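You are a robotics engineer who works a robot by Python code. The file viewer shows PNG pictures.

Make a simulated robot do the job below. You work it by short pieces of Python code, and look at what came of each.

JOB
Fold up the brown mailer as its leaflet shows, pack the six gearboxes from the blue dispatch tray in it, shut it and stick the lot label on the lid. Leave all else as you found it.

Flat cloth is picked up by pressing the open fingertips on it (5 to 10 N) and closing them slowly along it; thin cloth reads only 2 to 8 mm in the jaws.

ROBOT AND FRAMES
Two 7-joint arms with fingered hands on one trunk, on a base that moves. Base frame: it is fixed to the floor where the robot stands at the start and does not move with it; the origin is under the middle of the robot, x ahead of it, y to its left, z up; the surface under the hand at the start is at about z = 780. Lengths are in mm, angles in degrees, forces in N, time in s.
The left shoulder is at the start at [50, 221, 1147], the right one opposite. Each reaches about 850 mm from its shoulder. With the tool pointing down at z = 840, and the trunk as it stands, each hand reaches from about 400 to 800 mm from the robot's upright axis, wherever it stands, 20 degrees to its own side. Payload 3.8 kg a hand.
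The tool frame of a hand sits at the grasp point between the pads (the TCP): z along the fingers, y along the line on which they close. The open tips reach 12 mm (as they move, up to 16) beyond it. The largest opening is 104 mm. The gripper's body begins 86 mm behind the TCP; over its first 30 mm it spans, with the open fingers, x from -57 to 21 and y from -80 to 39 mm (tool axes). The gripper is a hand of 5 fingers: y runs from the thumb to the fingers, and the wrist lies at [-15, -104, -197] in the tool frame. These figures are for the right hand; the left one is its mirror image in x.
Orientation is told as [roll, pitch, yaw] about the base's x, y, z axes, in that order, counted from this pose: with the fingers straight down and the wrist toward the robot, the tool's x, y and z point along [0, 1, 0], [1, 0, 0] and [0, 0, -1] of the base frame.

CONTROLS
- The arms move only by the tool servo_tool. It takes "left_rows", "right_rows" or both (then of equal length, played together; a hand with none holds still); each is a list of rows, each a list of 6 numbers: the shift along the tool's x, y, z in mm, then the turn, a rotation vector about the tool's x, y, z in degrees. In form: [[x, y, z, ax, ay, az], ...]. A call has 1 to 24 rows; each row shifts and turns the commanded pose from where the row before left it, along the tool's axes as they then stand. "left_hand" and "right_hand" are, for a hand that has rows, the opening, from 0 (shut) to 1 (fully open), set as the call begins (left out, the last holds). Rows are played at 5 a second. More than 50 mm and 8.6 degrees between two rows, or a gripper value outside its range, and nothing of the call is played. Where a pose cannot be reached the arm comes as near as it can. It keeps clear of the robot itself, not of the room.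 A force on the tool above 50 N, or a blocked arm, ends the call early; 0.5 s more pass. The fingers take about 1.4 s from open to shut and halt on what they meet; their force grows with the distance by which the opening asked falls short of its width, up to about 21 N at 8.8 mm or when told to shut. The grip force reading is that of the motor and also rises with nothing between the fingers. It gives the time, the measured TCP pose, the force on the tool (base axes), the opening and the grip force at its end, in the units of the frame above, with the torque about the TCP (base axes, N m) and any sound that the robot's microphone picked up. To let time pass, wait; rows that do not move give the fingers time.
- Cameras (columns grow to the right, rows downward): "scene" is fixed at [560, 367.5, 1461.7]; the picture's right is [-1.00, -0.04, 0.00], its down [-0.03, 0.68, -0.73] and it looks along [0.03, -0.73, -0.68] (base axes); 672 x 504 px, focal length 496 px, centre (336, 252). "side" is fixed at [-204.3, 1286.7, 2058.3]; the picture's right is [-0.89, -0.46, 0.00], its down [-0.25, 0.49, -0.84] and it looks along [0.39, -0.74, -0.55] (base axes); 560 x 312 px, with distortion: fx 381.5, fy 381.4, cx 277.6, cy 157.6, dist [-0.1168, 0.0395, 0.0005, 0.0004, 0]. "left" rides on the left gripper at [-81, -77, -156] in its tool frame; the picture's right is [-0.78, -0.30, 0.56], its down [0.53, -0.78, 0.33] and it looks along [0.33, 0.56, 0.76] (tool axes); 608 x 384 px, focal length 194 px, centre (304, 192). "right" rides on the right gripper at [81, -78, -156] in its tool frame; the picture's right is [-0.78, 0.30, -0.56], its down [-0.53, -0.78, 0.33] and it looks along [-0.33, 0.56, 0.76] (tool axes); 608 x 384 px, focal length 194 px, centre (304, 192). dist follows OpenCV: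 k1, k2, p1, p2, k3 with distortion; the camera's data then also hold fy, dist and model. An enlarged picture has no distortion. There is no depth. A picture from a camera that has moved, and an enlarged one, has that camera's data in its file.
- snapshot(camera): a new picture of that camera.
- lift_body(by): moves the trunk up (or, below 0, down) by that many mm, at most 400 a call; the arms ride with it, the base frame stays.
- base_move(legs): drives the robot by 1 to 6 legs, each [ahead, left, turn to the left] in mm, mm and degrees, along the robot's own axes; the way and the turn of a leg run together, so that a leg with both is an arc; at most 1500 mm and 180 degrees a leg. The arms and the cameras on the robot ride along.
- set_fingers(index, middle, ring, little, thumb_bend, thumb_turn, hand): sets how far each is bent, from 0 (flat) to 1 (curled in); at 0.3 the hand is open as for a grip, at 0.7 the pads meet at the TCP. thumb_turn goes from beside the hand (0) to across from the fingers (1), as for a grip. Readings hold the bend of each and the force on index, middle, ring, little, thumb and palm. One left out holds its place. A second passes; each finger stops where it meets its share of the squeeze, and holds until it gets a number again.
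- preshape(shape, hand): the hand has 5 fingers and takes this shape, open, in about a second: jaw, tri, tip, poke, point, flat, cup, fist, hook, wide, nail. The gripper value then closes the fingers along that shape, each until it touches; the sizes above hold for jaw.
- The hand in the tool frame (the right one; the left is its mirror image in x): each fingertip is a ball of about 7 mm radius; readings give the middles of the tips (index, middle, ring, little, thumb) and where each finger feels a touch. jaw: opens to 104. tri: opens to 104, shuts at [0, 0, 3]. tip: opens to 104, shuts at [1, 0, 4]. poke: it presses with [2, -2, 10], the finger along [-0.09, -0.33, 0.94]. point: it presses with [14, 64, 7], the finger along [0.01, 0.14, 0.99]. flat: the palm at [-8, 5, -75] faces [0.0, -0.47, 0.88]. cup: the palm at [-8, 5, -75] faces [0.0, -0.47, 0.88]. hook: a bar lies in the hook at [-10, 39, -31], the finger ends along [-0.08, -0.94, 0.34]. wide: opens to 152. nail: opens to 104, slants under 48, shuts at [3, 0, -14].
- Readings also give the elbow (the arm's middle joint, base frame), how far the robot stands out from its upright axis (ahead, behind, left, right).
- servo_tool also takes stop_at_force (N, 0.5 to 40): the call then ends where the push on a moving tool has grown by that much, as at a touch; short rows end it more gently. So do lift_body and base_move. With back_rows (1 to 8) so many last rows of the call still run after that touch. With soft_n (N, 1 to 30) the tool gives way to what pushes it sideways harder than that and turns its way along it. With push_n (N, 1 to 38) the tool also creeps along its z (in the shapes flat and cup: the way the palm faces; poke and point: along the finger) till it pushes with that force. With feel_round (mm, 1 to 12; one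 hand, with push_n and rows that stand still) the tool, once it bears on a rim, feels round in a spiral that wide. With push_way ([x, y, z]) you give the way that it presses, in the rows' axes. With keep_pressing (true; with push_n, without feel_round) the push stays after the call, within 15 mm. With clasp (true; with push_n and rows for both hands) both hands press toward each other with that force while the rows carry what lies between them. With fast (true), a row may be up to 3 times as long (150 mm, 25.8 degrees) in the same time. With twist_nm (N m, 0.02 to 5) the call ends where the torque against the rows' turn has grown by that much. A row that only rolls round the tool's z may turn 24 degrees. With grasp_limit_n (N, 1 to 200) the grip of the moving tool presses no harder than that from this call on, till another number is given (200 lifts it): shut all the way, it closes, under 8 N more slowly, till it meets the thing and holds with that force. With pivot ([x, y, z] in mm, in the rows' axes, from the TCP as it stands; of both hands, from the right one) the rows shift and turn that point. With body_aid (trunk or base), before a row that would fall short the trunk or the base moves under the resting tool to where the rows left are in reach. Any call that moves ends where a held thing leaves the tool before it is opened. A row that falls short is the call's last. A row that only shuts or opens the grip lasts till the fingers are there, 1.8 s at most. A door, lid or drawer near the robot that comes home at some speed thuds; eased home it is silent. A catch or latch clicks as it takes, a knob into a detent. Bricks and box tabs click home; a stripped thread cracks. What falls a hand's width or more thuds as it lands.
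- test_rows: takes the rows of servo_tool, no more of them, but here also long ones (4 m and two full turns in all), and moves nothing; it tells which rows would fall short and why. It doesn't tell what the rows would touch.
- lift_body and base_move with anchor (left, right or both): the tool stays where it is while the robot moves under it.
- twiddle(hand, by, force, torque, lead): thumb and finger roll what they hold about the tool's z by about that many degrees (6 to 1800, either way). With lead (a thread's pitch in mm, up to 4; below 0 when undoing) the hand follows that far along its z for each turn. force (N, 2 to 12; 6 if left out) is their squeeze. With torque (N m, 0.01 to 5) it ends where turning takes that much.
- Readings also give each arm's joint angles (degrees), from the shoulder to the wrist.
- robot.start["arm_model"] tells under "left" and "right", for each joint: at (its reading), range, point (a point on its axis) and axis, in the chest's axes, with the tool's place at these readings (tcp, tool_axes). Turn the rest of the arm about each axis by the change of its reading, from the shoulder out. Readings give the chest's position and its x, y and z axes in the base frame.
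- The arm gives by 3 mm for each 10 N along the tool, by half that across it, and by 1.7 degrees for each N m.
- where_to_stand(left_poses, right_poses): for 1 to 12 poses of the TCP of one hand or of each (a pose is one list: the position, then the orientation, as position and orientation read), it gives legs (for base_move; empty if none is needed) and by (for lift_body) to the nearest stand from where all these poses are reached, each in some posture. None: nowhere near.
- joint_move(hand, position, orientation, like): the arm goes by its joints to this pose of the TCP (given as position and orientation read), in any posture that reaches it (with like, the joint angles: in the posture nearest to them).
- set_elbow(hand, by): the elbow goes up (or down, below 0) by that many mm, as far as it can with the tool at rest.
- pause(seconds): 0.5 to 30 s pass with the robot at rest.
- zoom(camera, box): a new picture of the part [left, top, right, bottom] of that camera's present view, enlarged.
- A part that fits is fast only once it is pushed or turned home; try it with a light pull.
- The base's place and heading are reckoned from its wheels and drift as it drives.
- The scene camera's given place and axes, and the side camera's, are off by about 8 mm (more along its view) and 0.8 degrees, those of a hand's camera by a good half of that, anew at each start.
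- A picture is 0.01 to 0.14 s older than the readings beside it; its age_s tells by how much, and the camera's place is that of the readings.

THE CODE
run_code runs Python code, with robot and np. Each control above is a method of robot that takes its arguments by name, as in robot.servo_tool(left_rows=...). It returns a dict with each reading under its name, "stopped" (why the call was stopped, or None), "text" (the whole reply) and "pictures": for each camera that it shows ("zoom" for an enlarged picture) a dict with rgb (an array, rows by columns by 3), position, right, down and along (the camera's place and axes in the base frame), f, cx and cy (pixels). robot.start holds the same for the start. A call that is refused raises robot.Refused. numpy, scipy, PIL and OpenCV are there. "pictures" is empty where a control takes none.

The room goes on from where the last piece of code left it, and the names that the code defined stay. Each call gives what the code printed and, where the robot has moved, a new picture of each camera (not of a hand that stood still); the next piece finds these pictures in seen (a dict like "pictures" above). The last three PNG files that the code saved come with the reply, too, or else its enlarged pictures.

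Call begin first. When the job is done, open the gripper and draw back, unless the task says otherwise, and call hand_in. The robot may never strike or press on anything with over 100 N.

Request:
begin()

```text
The code runs in /workdir/runs/start0.
time_s: 0.0
left_position: [492.8, -71.8, 1012.0]
left_orientation: [0.0, 0.1, 0.0]
left_force: [-1.1, 0.2, -1.0]
left_torque: [-0.02, 0.01, -0.05]
left_width: 103.9
left_gripper_force: 0.1
left_shape: jaw
left_bend: [0.3, 0.3, 0.3, 0.3, 0.3, 0.97]
left_finger forces: [0.0, 0.0, 0.1, 0.0, 0.0, 0.0]
left_fingertips: [[-5.8, 58.6, 2.6], [11.4, 59.2, 3.4], [27.1, 59.9, 0.6], [42.6, 57.3, -19.7], [-0.3, -59.4, 2.1]]
left_joint angles: [73.6, 4.3, -56.5, 100.9, 27.9, -111.8, 63.5]
left_elbow: [322.9, 216.7, 1040.4]
right_position: [363.4, -402.1, 1064.3]
right_orientation: [0.0, 0.0, 0.0]
right_force: [-0.3, 0.9, 0.4]
right_torque: [0.03, -0.01, 0.0]
right_width: 103.8
right_gripper_force: 0.0
right_shape: jaw
right_bend: [0.3, 0.3, 0.3, 0.3, 0.3, 0.97]
right_finger forces: [0.1, 0.0, 0.1, 0.0, 0.1, 0.0]
right_fingertips: [[6.9, 58.2, 3.0], [-10.8, 58.6, 3.6], [-28.8, 58.9, -0.2], [-43.0, 56.6, -19.0], [-0.3, -58.5, 1.8]]
right_joint angles: [56.2, 131.6, -39.9, 132.0, 111.3, -47.4, 14.5]
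right_elbow: [-69.0, -450.8, 1283.1]
trunk travel left (down, up): [-225.0, 231.0]
robot x, y, heading: [-0.9, 0.6, 0.3]
stands out: [568.0, 326.0, 293.0, 523.0]
chest position: [12.5, 0.0, 1152.3]
chest axes: [[0.99, 0.0, -0.141], [0.0, 1.0, 0.0001], [0.141, -0.0001, 0.99]]
at 0 s; pictures: scene, right, left, side
```

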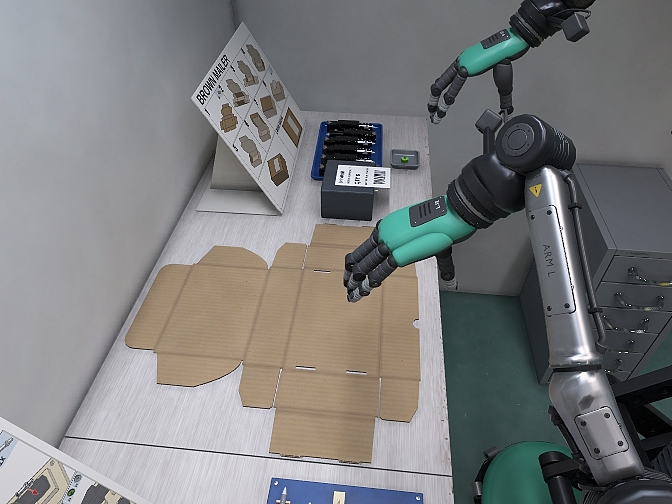

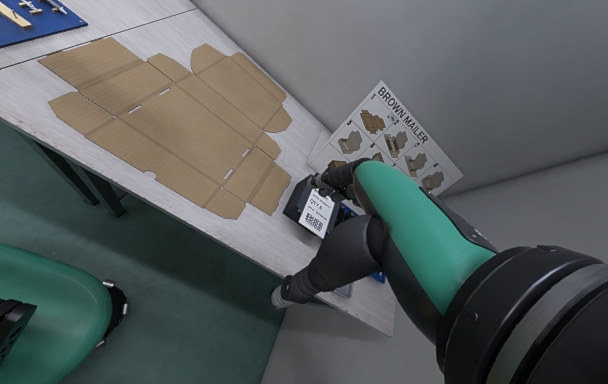

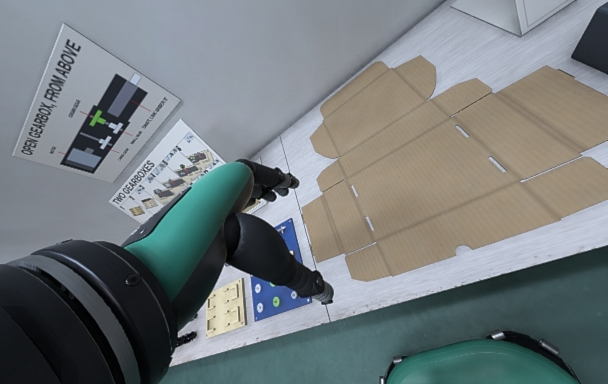

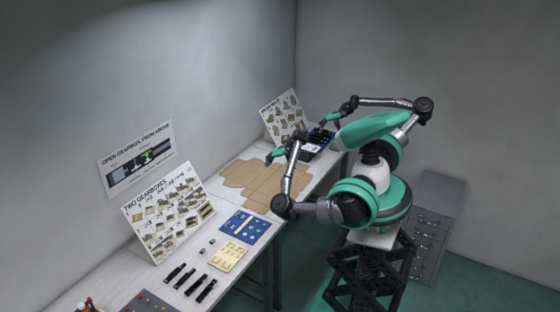

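```python
from PIL import Image
def save(p,name):
    Image.fromarray(p['rgb'] if isinstance(p,dict) else p).save(name)
r=robot.zoom(camera='scene',box=[180,10,320,220]); save(r['pictures']['zoom'],'a.png'); print(r['text'])
r=robot.zoom(camera='right',box=[300,70,480,205]); save(r['pictures']['zoom'],'b.png')
r=robot.zoom(camera='scene',box=[300,105,440,230]); save(r['pictures']['zoom'],'c.png')
print(robot.start.keys())
print(robot.start['arm_model'])
```

```text
2.40 times; it has an f, cx and cy of its own
dict_keys(['stopped', 'text', 'time_s', 'left_position', 'left_orientation', 'left_force', 'left_torque', 'left_width', 'left_gripper_force', 'left_shape', 'left_bend', 'left_finger forces', 'left_fingertips', 'left_joint angles', 'left_elbow', 'right_position', 'right_orientation', 'right_force', 'right_torque', 'right_width', 'right_gripper_force', 'right_shape', 'right_bend', 'right_finger forces', 'right_fingertips', 'right_joint angles', 'right_elbow', 'trunk travel left (down, up)', 'robot x, y, heading', 'stands out', 'chest position', 'chest axes', 'pictures', 'arm_model'])
{'left': {'at': [73.6, 4.25, -56.53, 100.92, 27.87, -111.81, 63.5], 'range': [[-66.0, 170.0], [-23.0, 147.0], [-147.0, 147.0], [2.0, 144.0], [-164.0, 164.0], [-115.0, 115.0], [-172.0, 172.0]], 'point': [[39.7, 152.2, 0.2], [39.8, 221.2, 0.2], [123.6, 227.7, -24.4], [325.5, 218.3, -66.8], [357.6, 128.6, -13.8], [364.2, -56.7, 110.1], [403.2, -56.7, 71.3]], 'axis': [[0.0, -1.0, 0.0001], [0.2822, 0.0001, 0.9594], [-0.9567, -0.0741, 0.2814], [-0.1962, -0.55, -0.8118], [-0.0297, 0.8308, -0.5557], [-0.6316, -0.4465, -0.6338], [-0.7082, -0.0003, 0.706]], 'slides': [False, False, False, False, False, False, False], 'tcp': [495.4, -71.7, -70.5], 'tool_axes': [[-0.0004, 1.0, -0.0001], [0.9901, 0.0004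, 0.1407], [0.1407, 0.0, -0.9901]]}, 'right': {'at': [56.18, 131.59, -39.89, 132.05, 111.28, -47.44, 14.53], 'range': [[-66.0, 170.0], [-23.0, 147.0], [-147.0, 147.0], [2.0, 144.0], [-164.0, 164.0], [-115.0, 115.0], [-172.0, 172.0]], 'point': [[39.7, -151.9, 0.3], [39.7, -221.0, 0.3], [-8.6, -286.5, 32.6], [-96.9, -451.9, 119.1], [10.4, -457.4, 137.5], [229.5, -416.2, 143.7], [268.5, -416.2, 104.9]], 'axis': [[0.0, -1.0, 0.0001], [-0.5564, -0.0001, -0.8309], [-0.5516, -0.7478, 0.3694], [-0.12, 0.5095, 0.8521], [0.9824, 0.1847, 0.0279], [0.177, -0.968, 0.1777], [0.7085, 0.0, -0.7057]], 'slides': [False, False, False, False, False, False, False], 'tcp': [360.7, -401.2, -36.8], 'tool_axes': [[0.0, 1.0, 0.0], [0.99, 0.0, 0.1411], [0.1411, 0.0, -0.99]]}}
at 0 s; pictures: a.png, b.png, c.png
```

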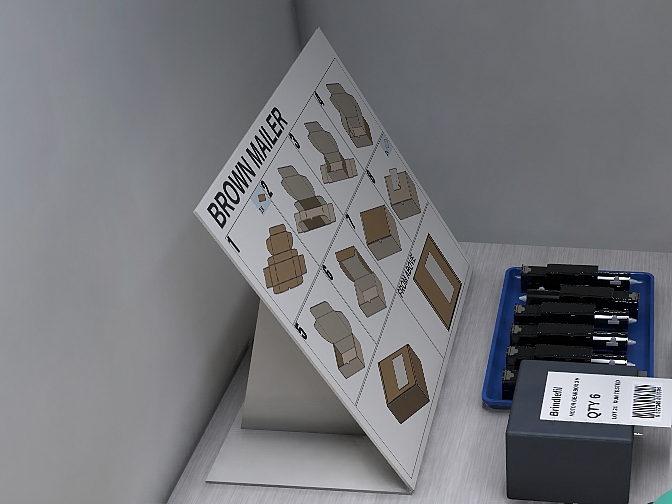

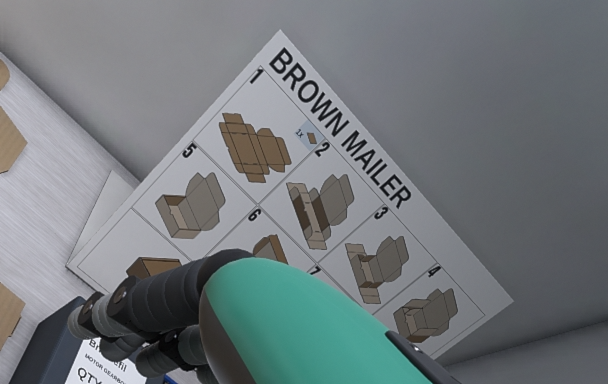

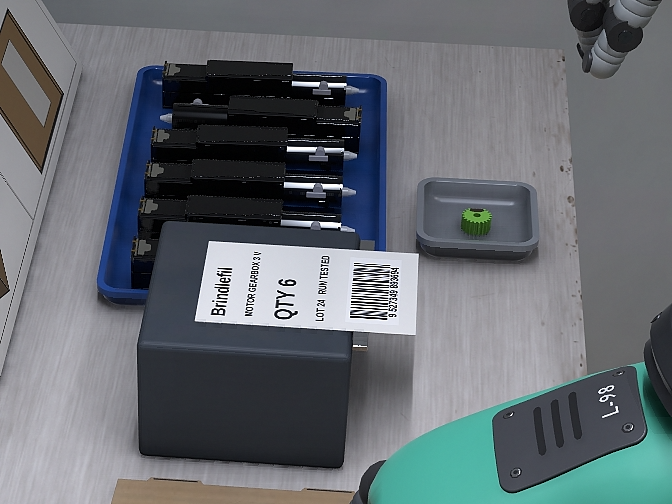

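```python
import cv2
from scipy.spatial.transform import Rotation as Rot
np.set_printoptions(precision=1,suppress=True,linewidth=160)
R0=np.array([[0,1,0],[1,0,0],[0,0,-1.]]).T
def o2R(o): return Rot.from_euler('xyz',o,degrees=True).as_matrix()@R0
def R2o(R): return Rot.from_matrix(R@R0.T).as_euler('xyz',degrees=True)
def ray(p,u,v):
    d=np.array(p['along'])+np.array(p['right'])*(u-p['cx'])/p['f']+np.array(p['down'])*(v-p['cy'])/p['f']
    return np.array(p['position'],float),d/np.linalg.norm(d)
def onz(p,u,v,z=780):
    o,d=ray(p,u,v); return o+d*(z-o[2])/d[2]
def proj(p,P):
    P=np.asarray(P,float)-np.array(p['position'])
    z=P@np.array(p['along'])
    return np.stack([p['cx']+p['f']*(P@np.array(p['right']))/z,p['cy']+p['f']*(P@np.array(p['down']))/z],-1)
def tri(*obs):
    A=np.zeros((3,3));b=np.zeros(3)
    for p,u,v in obs:
        o,d=ray(p,u,v);M=np.eye(3)-np.outer(d,d);A+=M;b+=M@o
    X=np.linalg.solve(A,b)
    return X,[float(np.linalg.norm(np.cross(X-ray(p,u,v)[0],ray(p,u,v)[1]))) for p,u,v in obs]
def zoom(cam,box,name=None):
    p=robot.zoom(camera=cam,box=[int(b) for b in box])['pictures']['zoom']
    if name: save(p,name)
    return p
S0=robot.start['pictures']
print({k:(v if k!='rgb' else v.shape) for k,v in S0['scene'].items()})
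sc=S0['scene'];rc=S0['right']
print(tri((sc,243,22),(rc,423-0,0)) )
# leaflet corners scene: TL(191,98) TR(243,22) BL(282,214) BR(304,118)
print(tri((sc,191,98),(rc,382,80)),tri((sc,243,22),(rc,464,176)),onz(sc,282,214),onz(sc,304,118))
for n,(u,v) in dict(a=(270,452),b=(371,462),c=(411,422),d=(125,345),e=(316,224),f=(412,250)).items(): print(n,onz(sc,u,v))
```

```text
{'position': array([ 560. ,  367.5, 1461.7]), 'right': array([-1., -0.,  0.]), 'down': array([-0. ,  0.7, -0.7]), 'along': array([ 0. , -0.7, -0.7]), 'f': 496.0, 'cx': 336.0, 'cy': 252.0, 'age_s': 0.041, 'rgb': (504, 672, 3)}
(array([ 731. , -405.7, 1200. ]), [7.510876954342992, 7.5108769543424])
(array([ 865.4, -494.9, 1041.3]), [0.4180704578026681, 0.41807045780292973]) (array([ 844. , -921.3, 1040.6]), [1.8429497781298398, 1.8429497781297135]) [ 712.9 -483.1  780. ] [ 702.7 -921.   780. ]
a [665.6  51.7 780. ]
b [523.7  60.3 780. ]
c [464.1  -1.7 780. ]
d [ 934.3 -121.8  780. ]
e [ 635.8 -451.7  780. ]
f [ 435.6 -377.3  780. ]
at 0 s; pictures: none, as the robot has not moved
```

```python
def rectify(ps,O,U,V,w,h,s):
    # O origin, U,V unit vectors, w,h mm, s px/mm
    uu,vv=np.meshgrid(np.arange(int(w*s))/s,np.arange(int(h*s))/s)
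    P=O+uu[...,None]*U+vv[...,None]*V
    out=np.zeros(uu.shape+(3,),np.uint8)
    for p in ps:
        q=proj(p,P).astype(np.float32)
        H,W=p['rgb'].shape[:2]
        im=cv2.remap(p['rgb'],q[...,0]-0.5,q[...,1]-0.5,cv2.INTER_CUBIC)
        m=(q[...,0]>1)&(q[...,0]<W-1)&(q[...,1]>1)&(q[...,1]<H-1)&((P-p['position'])@p['along']>0)
        out[m]=im[m]
    return out
ps=[zoom('scene',[x,y,x+112,y+84]) for x in (190,) for y in (20,85,140)]
TL=np.array([865.4,-494.9,1041.3]);TR=np.array([850,-925,1041]);BL=np.array([712.9,-483.1,780])
U=(TR-TL)/np.linalg.norm(TR-TL);V=BL-TL;V-=U*(V@U);V/=np.linalg.norm(V)
im=rectify(ps,TL-10*U-10*V,U,V,460,325,3);save(im,'a.png')
```

```text
at 0 s; pictures: a.png
```

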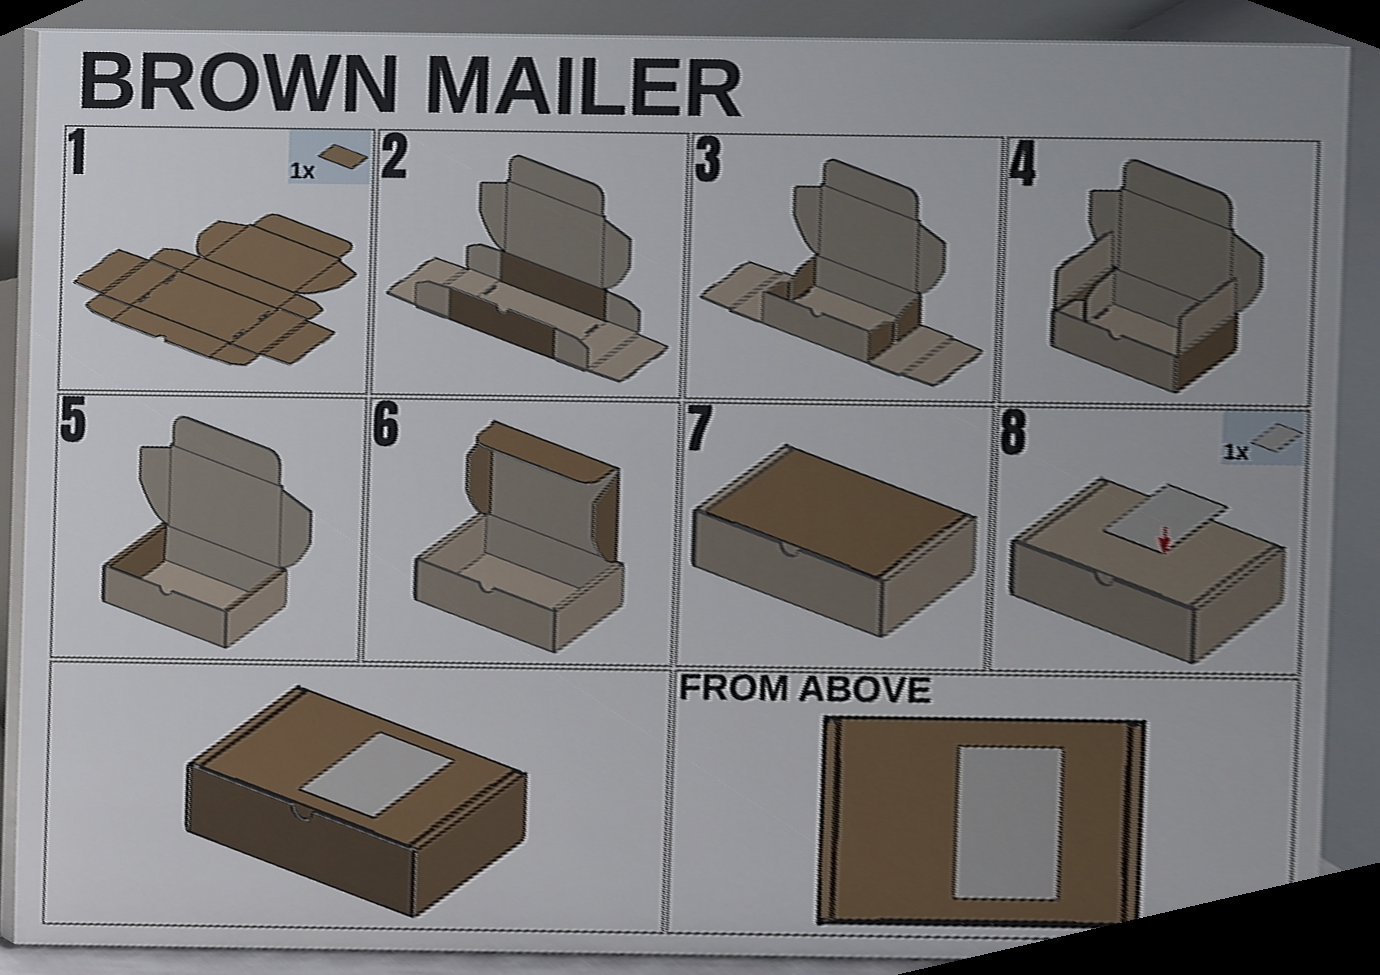

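```python
def tiles(cam,x0,y0,x1,y1,w,h):
    out=[]
    xs=np.linspace(x0,x1-w,max(1,int(np.ceil((x1-x0-w)/(w-4)))+1));ys=np.linspace(y0,y1-h,max(1,int(np.ceil((y1-y0-h)/(h-4)))+1))
    for x in xs:
        for y in ys: out.append(zoom(cam,[x,y,x+w,y+h]))
    return out
def topview(ps,x0,x1,y0,y1,z=780,s=2,grid=50):
    # image: up=+x, left=+y
    im=rectify(ps,np.array([x1,y1,z],float),np.array([0,-1.,0]),np.array([-1.,0,0]),y1-y0,x1-x0,s).copy()
    if grid:
        for x in range(int(np.ceil(x0/grid))*grid,int(x1)+1,grid):
            v=int((x1-x)*s); cv2.line(im,(0,v),(12,v),(255,0,0),1); cv2.putText(im,str(x),(14,v+4),0,0.4,(255,0,0),1)
            for y in range(int(np.ceil(y0/grid))*grid,int(y1)+1,grid):
                u=int((y1-y)*s); cv2.drawMarker(im,(u,v),(255,0,0),0,5,1)
        for y in range(int(np.ceil(y0/grid))*grid,int(y1)+1,grid):
            u=int((y1-y)*s); cv2.line(im,(u,0),(u,12),(255,0,0),1); cv2.putText(im,str(y),(u-12,24),0,0.4,(255,0,0),1)
    return im
ps=tiles('scene',110,210,450,480,176,132)
save(topview(ps,400,980,-500,110,782,2),'a.png')
ps2=tiles('left',280,40,608,310,170,107)
save(topview(ps2,400,980,-500,110,782,2),'b.png')
```

```text
at 0 s; pictures: a.png, b.png
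```

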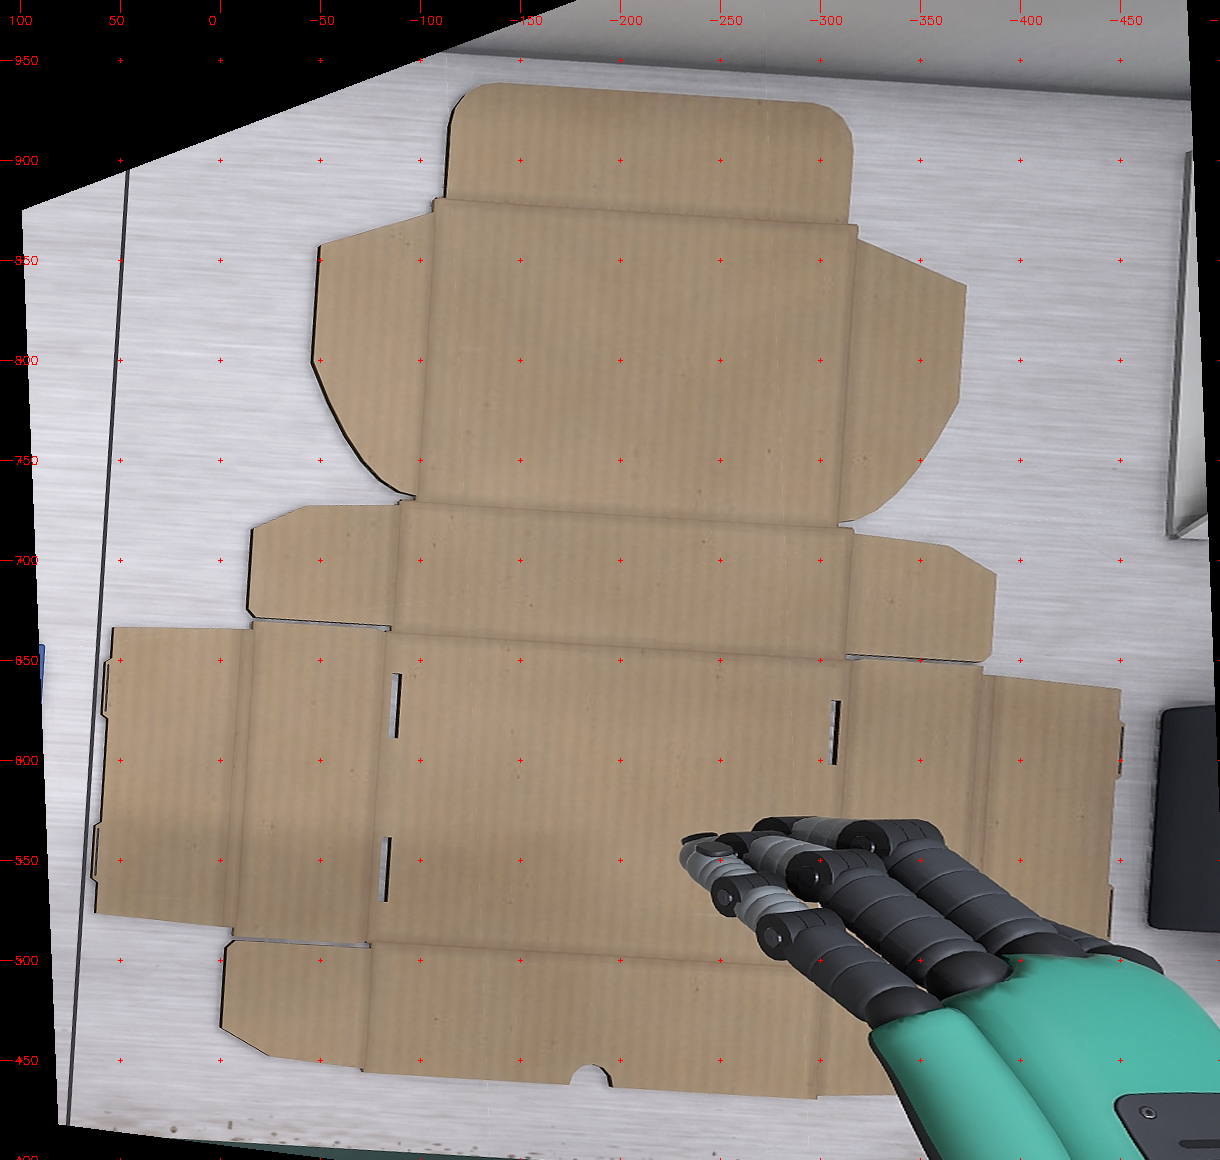

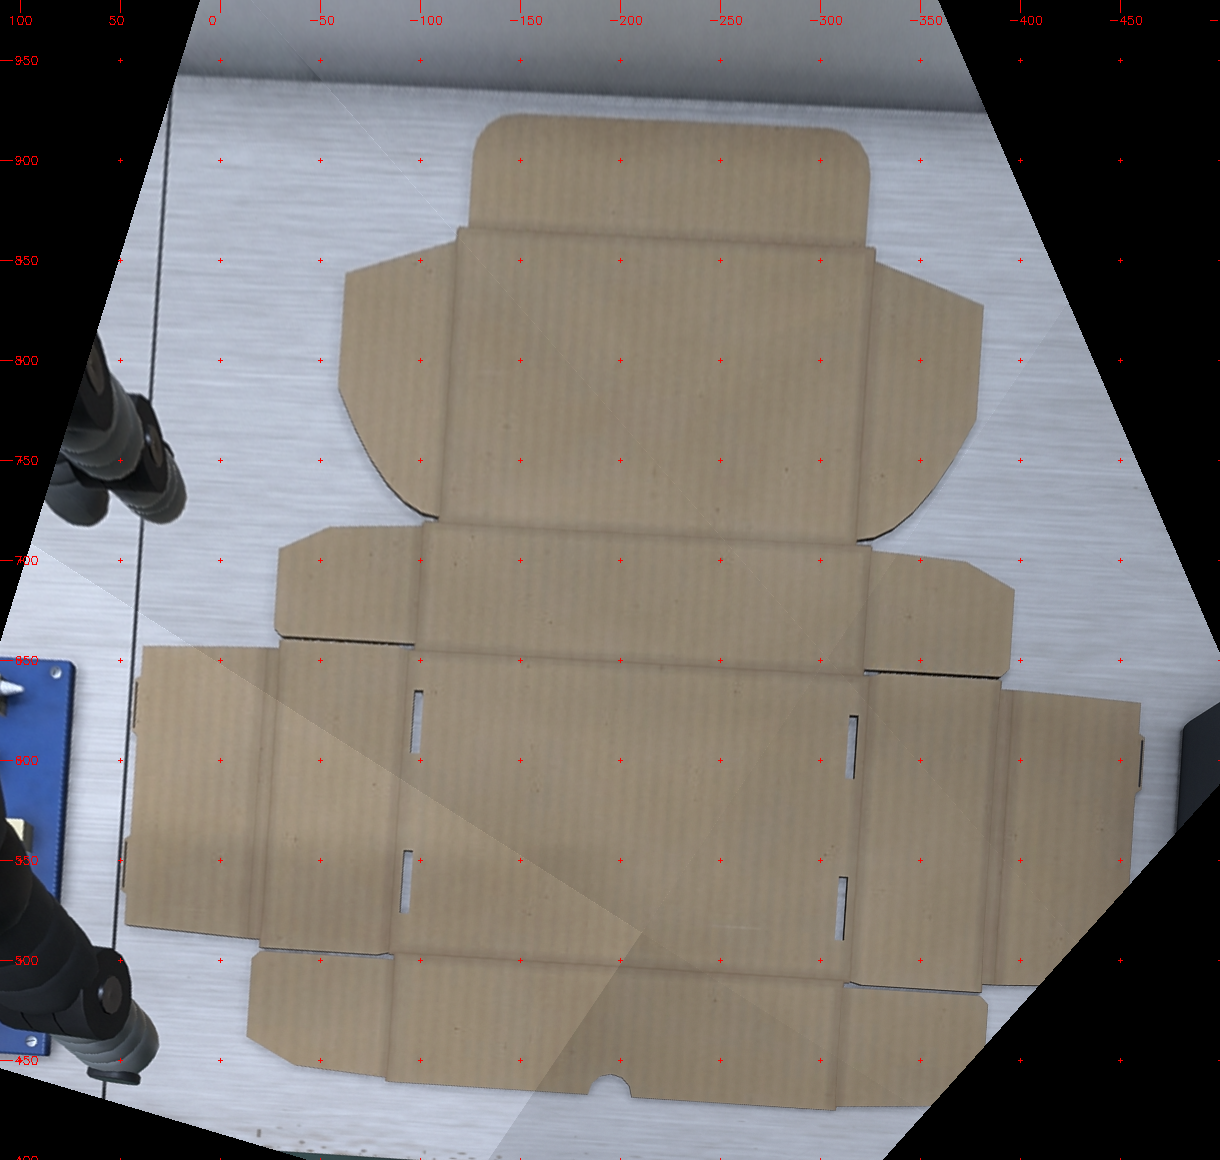

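```python
for n,(u,v) in dict(cab_bot1=(541,383),cab_bot2=(519,297),base_front=(474,495),base2=(520,445)).items(): print(n,onz(sc,u,v,0),onz(sc,u,v,150))
for n,(u,v) in dict(cab_top1=(616,250),cab_top2=(572,165),cab_top3=(660,167)).items(): print(n,onz(sc,u,v,650),onz(sc,u,v,750))
zoom('side',[280,100,500,312],'a.png')
zoom('side',[200,80,380,240],'b.png')
zoom('scene',[330,195,450,305],'c.png')
```

```text
cab_bot1 [ -93.4 -583.1    0. ] [ -26.4 -485.5  150. ]
cab_bot2 [-108.6 -971.9    0. ] [ -39.9 -834.4  150. ]
base_front [ 191.6 -208.4    0. ] [ 229.4 -149.3  150. ]
base2 [  27.4 -361.8    0. ] [  82.  -286.9  150. ]
cab_top1 [ -80.1 -538.9  650. ] [  -1.3 -427.3  750. ]
cab_top2 [ -88.5 -911.   650. ] [  -8.6 -753.5  750. ]
cab_top3 [-344.3 -910.5  650. ] [-232.9 -753.1  750. ]
at 0 s; pictures: a.png, b.png, c.png
```

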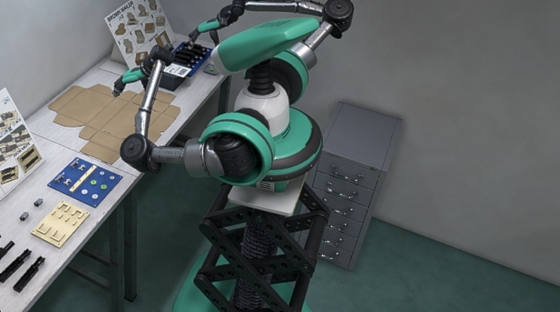

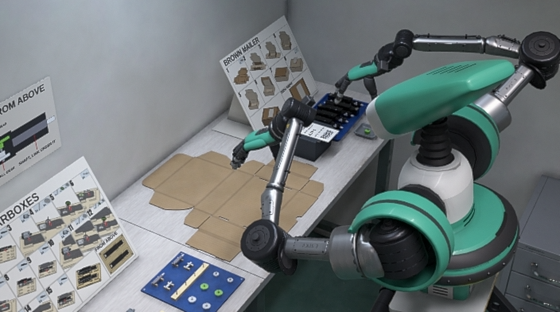

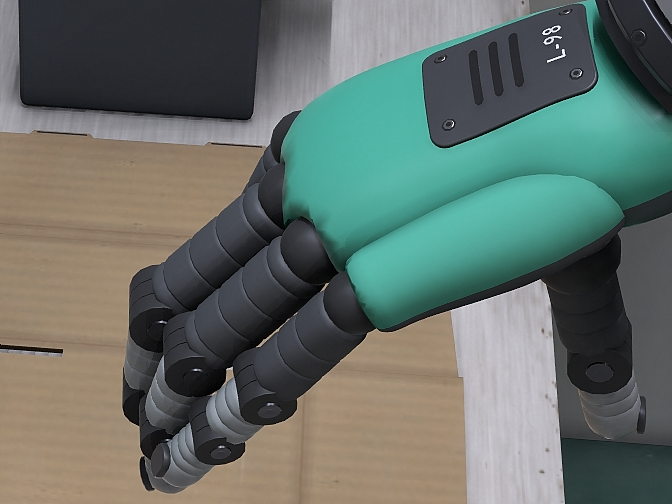

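```python
st=dict(robot.start)
def upd(r):
    for k,v in r.items():
        if k!='pictures': st[k]=v
    return r
def pos(h): return np.array(st[h+'_position'],float)
def rot(h): return o2R(st[h+'_orientation'])
def tips(h): return pos(h)+np.array(st[h+'_fingertips'])@rot(h).T
def show(h=None):
    for k in ([h] if h else ['left','right']):
        print(k[0].upper(),'p',pos(k),'o',np.array(st[k+'_orientation']),'F',np.array(st[k+'_force']),'w',st[k+'_width'],'ff',st[k+'_finger forces'],'t',st['time_s'], ('STOP '+str(st['stopped'])) if st['stopped'] else '')
def path_rows(p0,Ra,wps,step=30,dstep=7):
    rows=[];p=np.array(p0,float);R=Ra
    for w in wps:
        p1=np.array(w[0],float);R1=R if w[1] is None else w[1]
        rv=Rot.from_matrix(R.T@R1).as_rotvec()
        n=w[2] if len(w)>2 else max(1,int(np.ceil(max(np.linalg.norm(p1-p)/step,np.degrees(np.linalg.norm(rv))/dstep))))
        d=(p1-p)/n;dR=Rot.from_rotvec(rv/n).as_matrix()
        for i in range(n):
            rows.append([float(x) for x in list(R.T@d)+list(np.degrees(rv/n))]);R=R@dR
        p=p1;R=R1
    return rows
def asR(o):
    if o is None: return None
    o=np.asarray(o,float)
    return o if o.shape==(3,3) else o2R(o)
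def play(h,rows,hand=None,**kw):
    r=None
    for i in range(0,len(rows),24):
        a={h+'_rows':rows[i:i+24]}
        if hand is not None: a[h+'_hand']=hand
        r=upd(robot.servo_tool(**a,**kw))
        if r['stopped']: break
    return r
def go(h,p=None,o=None,step=30,dstep=7,hand=None,**kw):
    p=pos(h) if p is None else p
    rows=path_rows(pos(h),rot(h),[(p,asR(o))],step,dstep)
    r=play(h,rows,hand,**kw)
    e=np.linalg.norm(pos(h)-p)
    if r['stopped'] or e>4: print('  go',h,'err %.1f'%e,r['stopped'])
    return r
def gop(h,wps,step=30,dstep=7,hand=None,**kw):
    wps=[(w[0],asR(w[1]))+tuple(w[2:]) for w in wps]
    rows=path_rows(pos(h),rot(h),wps,step,dstep)
    r=play(h,rows,hand,**kw)
    e=np.linalg.norm(pos(h)-wps[-1][0])
    if r['stopped'] or e>4: print('  gop',h,'err %.1f'%e,r['stopped'])
    return r
def test(h,wps):
    rows=path_rows(pos(h),rot(h),[(w[0],asR(w[1]),1) for w in wps])
    return robot.test_rows(**{h+'_rows':rows})['text']
def snap(c): return robot.snapshot(camera=c)['pictures'][c]
r=upd(robot.base_move(legs=[[0,-180,0]]));print(r['text'])
```

```text
time_s: 1.9
left_position: [490.9, -256.1, 1012.4]
left_orientation: [-0.1, 0.1, -0.1]
left_force: [0.1, -0.1, -0.7]
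left_torque: [-0.02, 0.0, 0.0]
left_width: 103.9
left_gripper_force: 0.0
left_shape: jaw
left_bend: [0.3, 0.3, 0.3, 0.3, 0.3, 0.97]
left_finger forces: [0.0, 0.1, 0.0, 0.0, 0.0, 0.1]
left_fingertips: [[-5.8, 58.6, 2.6], [11.4, 59.2, 3.4], [27.1, 59.9, 0.6], [42.6, 57.3, -19.7], [-0.3, -59.4, 2.1]]
left_joint angles: [73.6, 4.3, -56.5, 100.9, 27.9, -111.8, 63.5]
left_elbow: [323.5, 36.5, 1038.1]
right_position: [361.4, -583.0, 1065.7]
right_orientation: [-0.1, 0.0, -0.1]
right_force: [-0.2, 1.0, -0.4]
right_torque: [-0.03, -0.02, -0.03]
right_width: 103.8
right_gripper_force: 0.0
right_shape: jaw
right_bend: [0.3, 0.3, 0.3, 0.3, 0.3, 0.97]
right_finger forces: [0.0, 0.0, 0.1, 0.0, 0.0, 0.1]
right_fingertips: [[6.9, 58.2, 3.0], [-10.8, 58.6, 3.6], [-28.8, 58.9, -0.2], [-43.0, 56.6, -19.0], [-0.3, -58.5, 1.8]]
right_joint angles: [56.2, 131.6, -39.9, 132.0, 111.3, -47.5, 14.5]
right_elbow: [-68.4, -638.8, 1285.3]
trunk travel left (down, up): [-225.0, 231.0]
robot x, y, heading: [-1.6, -182.5, 0.0]
stands out: [568.0, 326.0, 304.0, 521.0]
chest position: [11.6, -181.9, 1152.4]
chest axes: [[0.99, -0.0026, -0.141], [0.0024, 1.0, -0.0016], [0.141, 0.0013, 0.99]]
at 2 s; pictures: scene, right, left, side
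```

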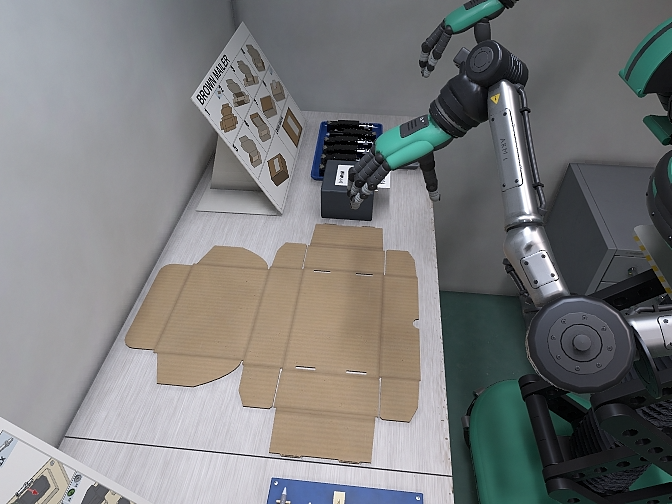

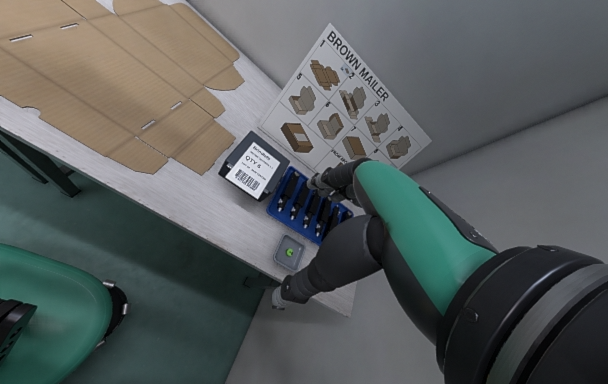

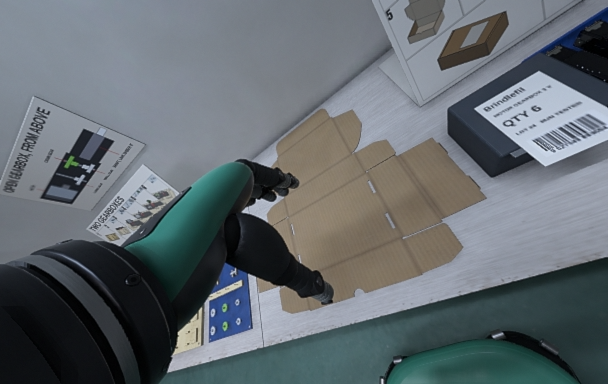

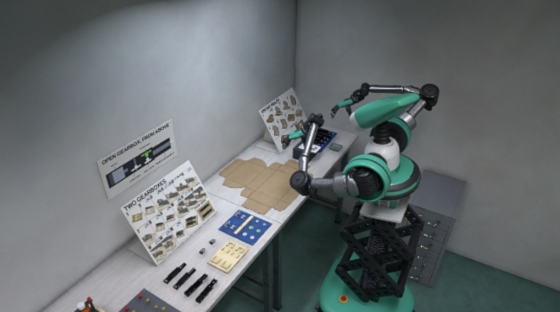

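```python
SC_flat=tiles('scene',110,210,450,480,116,87)
SC_all=zoom('scene',[0,0,672,504])
ps=tiles('right',255,20,435,200,104,66)
save(rectify(ps,TL-20*U-20*V,U,V,480,345,3),'a.png')
zoom('right',[210,125,370,275],'b.png')
R_a=tiles('right',0,0,260,190,140,88)
L_a=tiles('left',250,100,500,320,140,88)
```

```text
at 2 s; pictures: a.png, b.png
```

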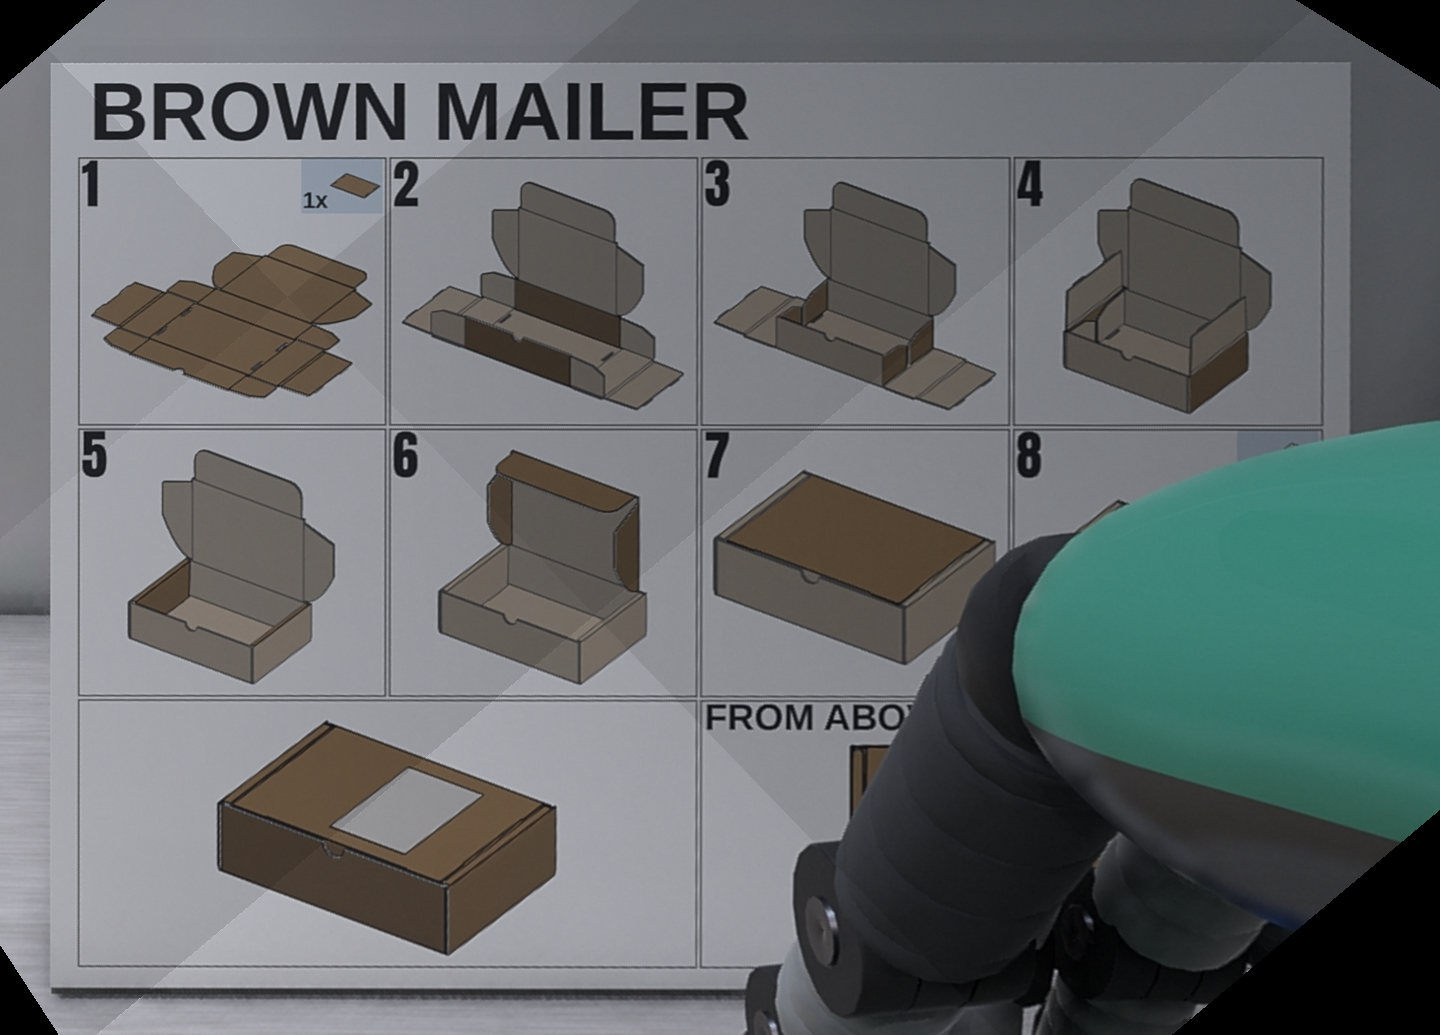

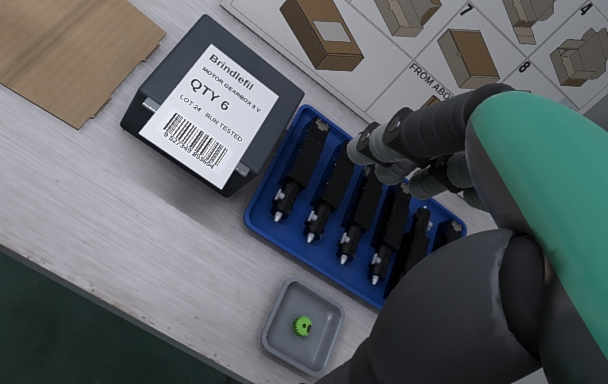

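```python
CAL={'left':[],'right':[]}
def calshot(h):
    ps=tiles(h,0,0,608,384,304,192) 
    CAL[h].append(dict(ps=ps,p=pos(h),R=rot(h),full=snap(h)))
go('left',[500,0,1000],[0,0,-40]);show('left');print(st['left_joint angles'])
calshot('left')
go('left',[560,-40,900],[0,0,-70]);show('left');print(st['left_joint angles'])
calshot('left')
go('left',[620,0,930],[0,0,-100]);show('left');print(st['left_joint angles'])
calshot('left')
go('left',[480,-100,900],[0,10,-20]);show('left');print(st['left_joint angles'])
calshot('left')
go('left',[480,150,1000],[0,0,-40]);show('left');print(st['left_joint angles'])
calshot('left')
print(test('right',[([500,-400,1000],[0,0,40])]))
```

```text
L p [499.8  -2.4 999.5] o [  0.1  -0.3 -39.9] F [ 0.6 -0.9 -0.6] w 103.7 ff [0.0, 0.0, 0.1, 0.0, 0.0, 0.0] t 4.1 
[57.0, 54.7, -32.6, 115.1, 73.5, -81.2, 5.1]
L p [558.1 -37.7 897.7] o [ -0.3   0.1 -70.1] F [ 1.7  0.5 -0.3] w 103.7 ff [0.1, 0.0, 0.0, 0.0, 0.1, 0.1] t 5.7 
[58.7, 38.5, -41.0, 86.8, 80.8, -78.5, -38.6]
L p [620.6  -1.8 933. ] o [  0.2   0.1 -99.9] F [ 0.2 -0.3 -1. ] w 103.7 ff [0.1, 0.0, 0.0, 0.0, 0.0, 0.0] t 7.2 
[82.4, 20.4, -44.8, 37.8, 86.6, -99.5, -85.8]
  go left err 4.5 None
L p [480.2 -95.5 899.8] o [  0.2  10.3 -19.7] F [-0.2 -0.6  0.8] w 103.7 ff [0.1, 0.0, 0.0, 0.0, 0.0, 0.1] t 10.1 
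[57.3, 37.7, -50.3, 114.8, 47.3, -91.4, 37.5]
L p [ 482.4  147.9 1000.5] o [ -0.1  -0.1 -40.3] F [-0.1  0.1 -0.7] w 103.7 ff [0.0, 0.1, 0.0, 0.0, 0.1, 0.0] t 12.5 
[42.0, 79.2, -19.9, 108.4, 96.8, -70.8, -17.7]
every row is in reach
right fingertips at the last pose, as now bent (base frame): [[541.0, -358.0, 998.0], [553.0, -370.0, 997.0], [564.0, -383.0, 1001.0], [572.0, -396.0, 1020.0], [455.0, -438.0, 999.0]]
at 12 s; pictures: scene, left, side, 108_zoom.png, 109_zoom.png, 110_zoom.png
```

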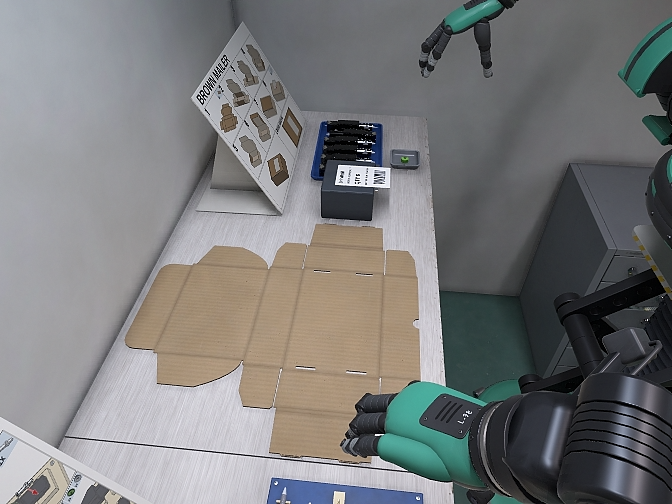

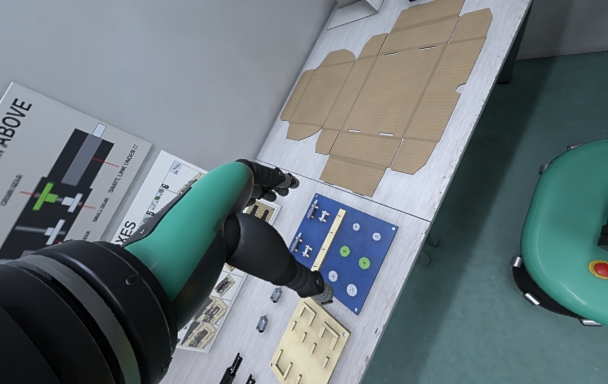

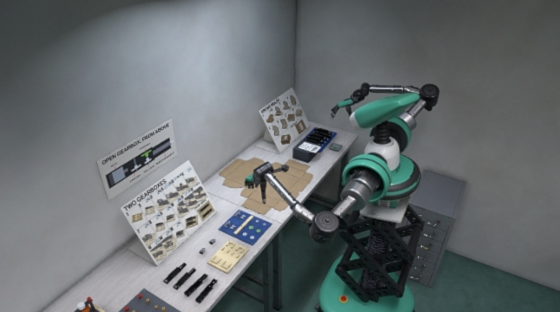

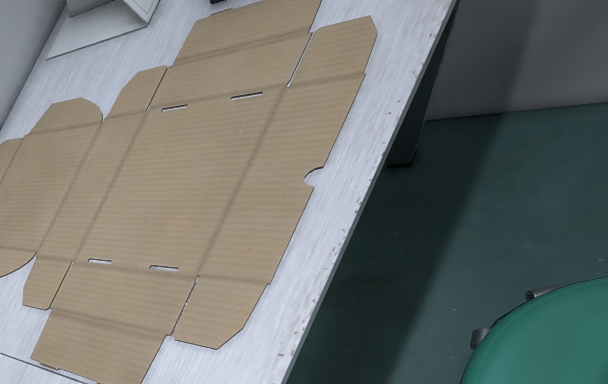

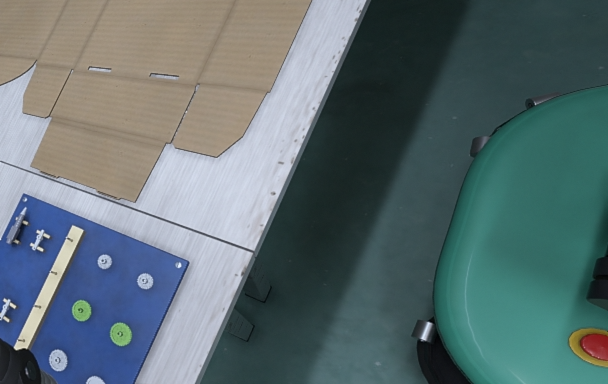

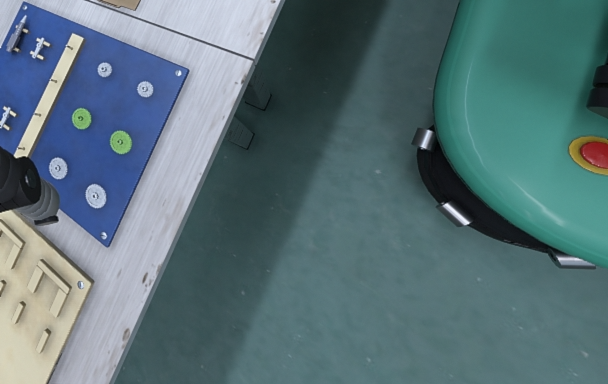

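```python
def wait(s=0.5): return upd(robot.pause(seconds=s))
wait();show('left')
CAL['left'].append(dict(ps=tiles('left',0,0,608,384,304,192),p=pos('left'),R=rot('left'),full=snap('left')))
for p,o in [([500,-400,1000],[0,0,40]),([560,-340,920],[0,0,70]),([620,-380,950],[0,0,95]),([480,-280,910],[0,10,20]),([480,-480,1020],[0,0,40])]:
    go('right',p,o);show('right');wait();show('right');print(st['right_joint angles'])
    calshot('right')
save(np.hstack([topview(c['ps'],400,980,-500,110,782,0.6,0) for c in CAL['right'][:4]]),'a.png')
```

```text
L p [ 482.1  147.7 1000.2] o [ -0.1   0.  -40.3] F [ 0.1 -0.5  0. ] w 103.7 ff [0.0, 0.0, 0.1, 0.1, 0.0, 0.0] t 13.0 
  go right err 5.3 None
R p [ 499.6 -399.7 1005.3] o [ 0.1 -0.4 40.3] F [ 0.7 -1.   0.4] w 103.9 ff [0.0, 0.0, 0.0, 0.0, 0.0, 0.1] t 15.4 
R p [ 499.8 -399.6 1005.2] o [ 0.1 -0.4 40.2] F [ 0.7 -0.2 -0.5] w 103.9 ff [0.0, 0.0, 0.1, 0.0, 0.0, 0.0] t 16.0 
[-23.7, 121.0, 30.4, 113.3, 116.1, -38.1, -5.8]
R p [ 559.9 -341.4  916.5] o [ 0.1  0.5 69.7] F [-0.4  0.5  0.3] w 103.9 ff [0.1, 0.0, 0.0, 0.0, 0.0, 0.1] t 17.6 
R p [ 559.8 -341.1  916.7] o [ 0.1  0.5 69.7] F [-0.1 -0.6 -1.3] w 103.9 ff [0.0, 0.0, 0.1, 0.0, 0.0, 0.1] t 18.1 
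[-60.5, 135.0, 54.1, 86.8, 136.7, -44.2, -52.2]
  go right err 19.6 None
R p [ 605.8 -370.7  940.3] o [-0.3 -0.1 88.5] F [-0.6  0.3  0. ] w 103.9 ff [0.0, 0.0, 0.0, 0.0, 0.1, 0.1] t 19.8 
R p [ 605.3 -371.6  939.7] o [-0.3 -0.1 88.5] F [0.4 0.4 0. ] w 103.9 ff [0.1, 0.1, 0.1, 0.0, 0.0, 0.1] t 20.3 
[-67.5, 146.6, 57.3, 57.1, 151.9, -68.2, -83.3]
R p [ 478.5 -280.5  912.1] o [ 0.3 10.2 20.2] F [-1.  -0.4  0.1] w 103.9 ff [0.0, 0.0, 0.0, 0.0, 0.1, 0.0] t 22.8 
R p [ 478.4 -280.6  912. ] o [ 0.2 10.2 20.3] F [ 0.1 -0.1  1.1] w 103.9 ff [0.0, 0.0, 0.1, 0.0, 0.0, 0.1] t 23.3 
[-41.1, 147.0, 40.3, 115.7, 86.8, -38.5, 58.9]
R p [ 480.5 -477.4 1017.1] o [-0.3 -0.2 40. ] F [0.1 0.3 0. ] w 103.9 ff [0.1, 0.0, 0.0, 0.0, 0.1, 0.0] t 25.5 
R p [ 480.4 -477.4 1016.9] o [-0.3 -0.1 40. ] F [-0.6  0.   0.1] w 103.9 ff [0.0, 0.0, 0.0, 0.1, 0.0, 0.0] t 26.0 
[-26.5, 100.5, 41.7, 112.4, 108.1, -56.3, -13.2]
at 26 s; pictures: scene, right, side, a.png
```

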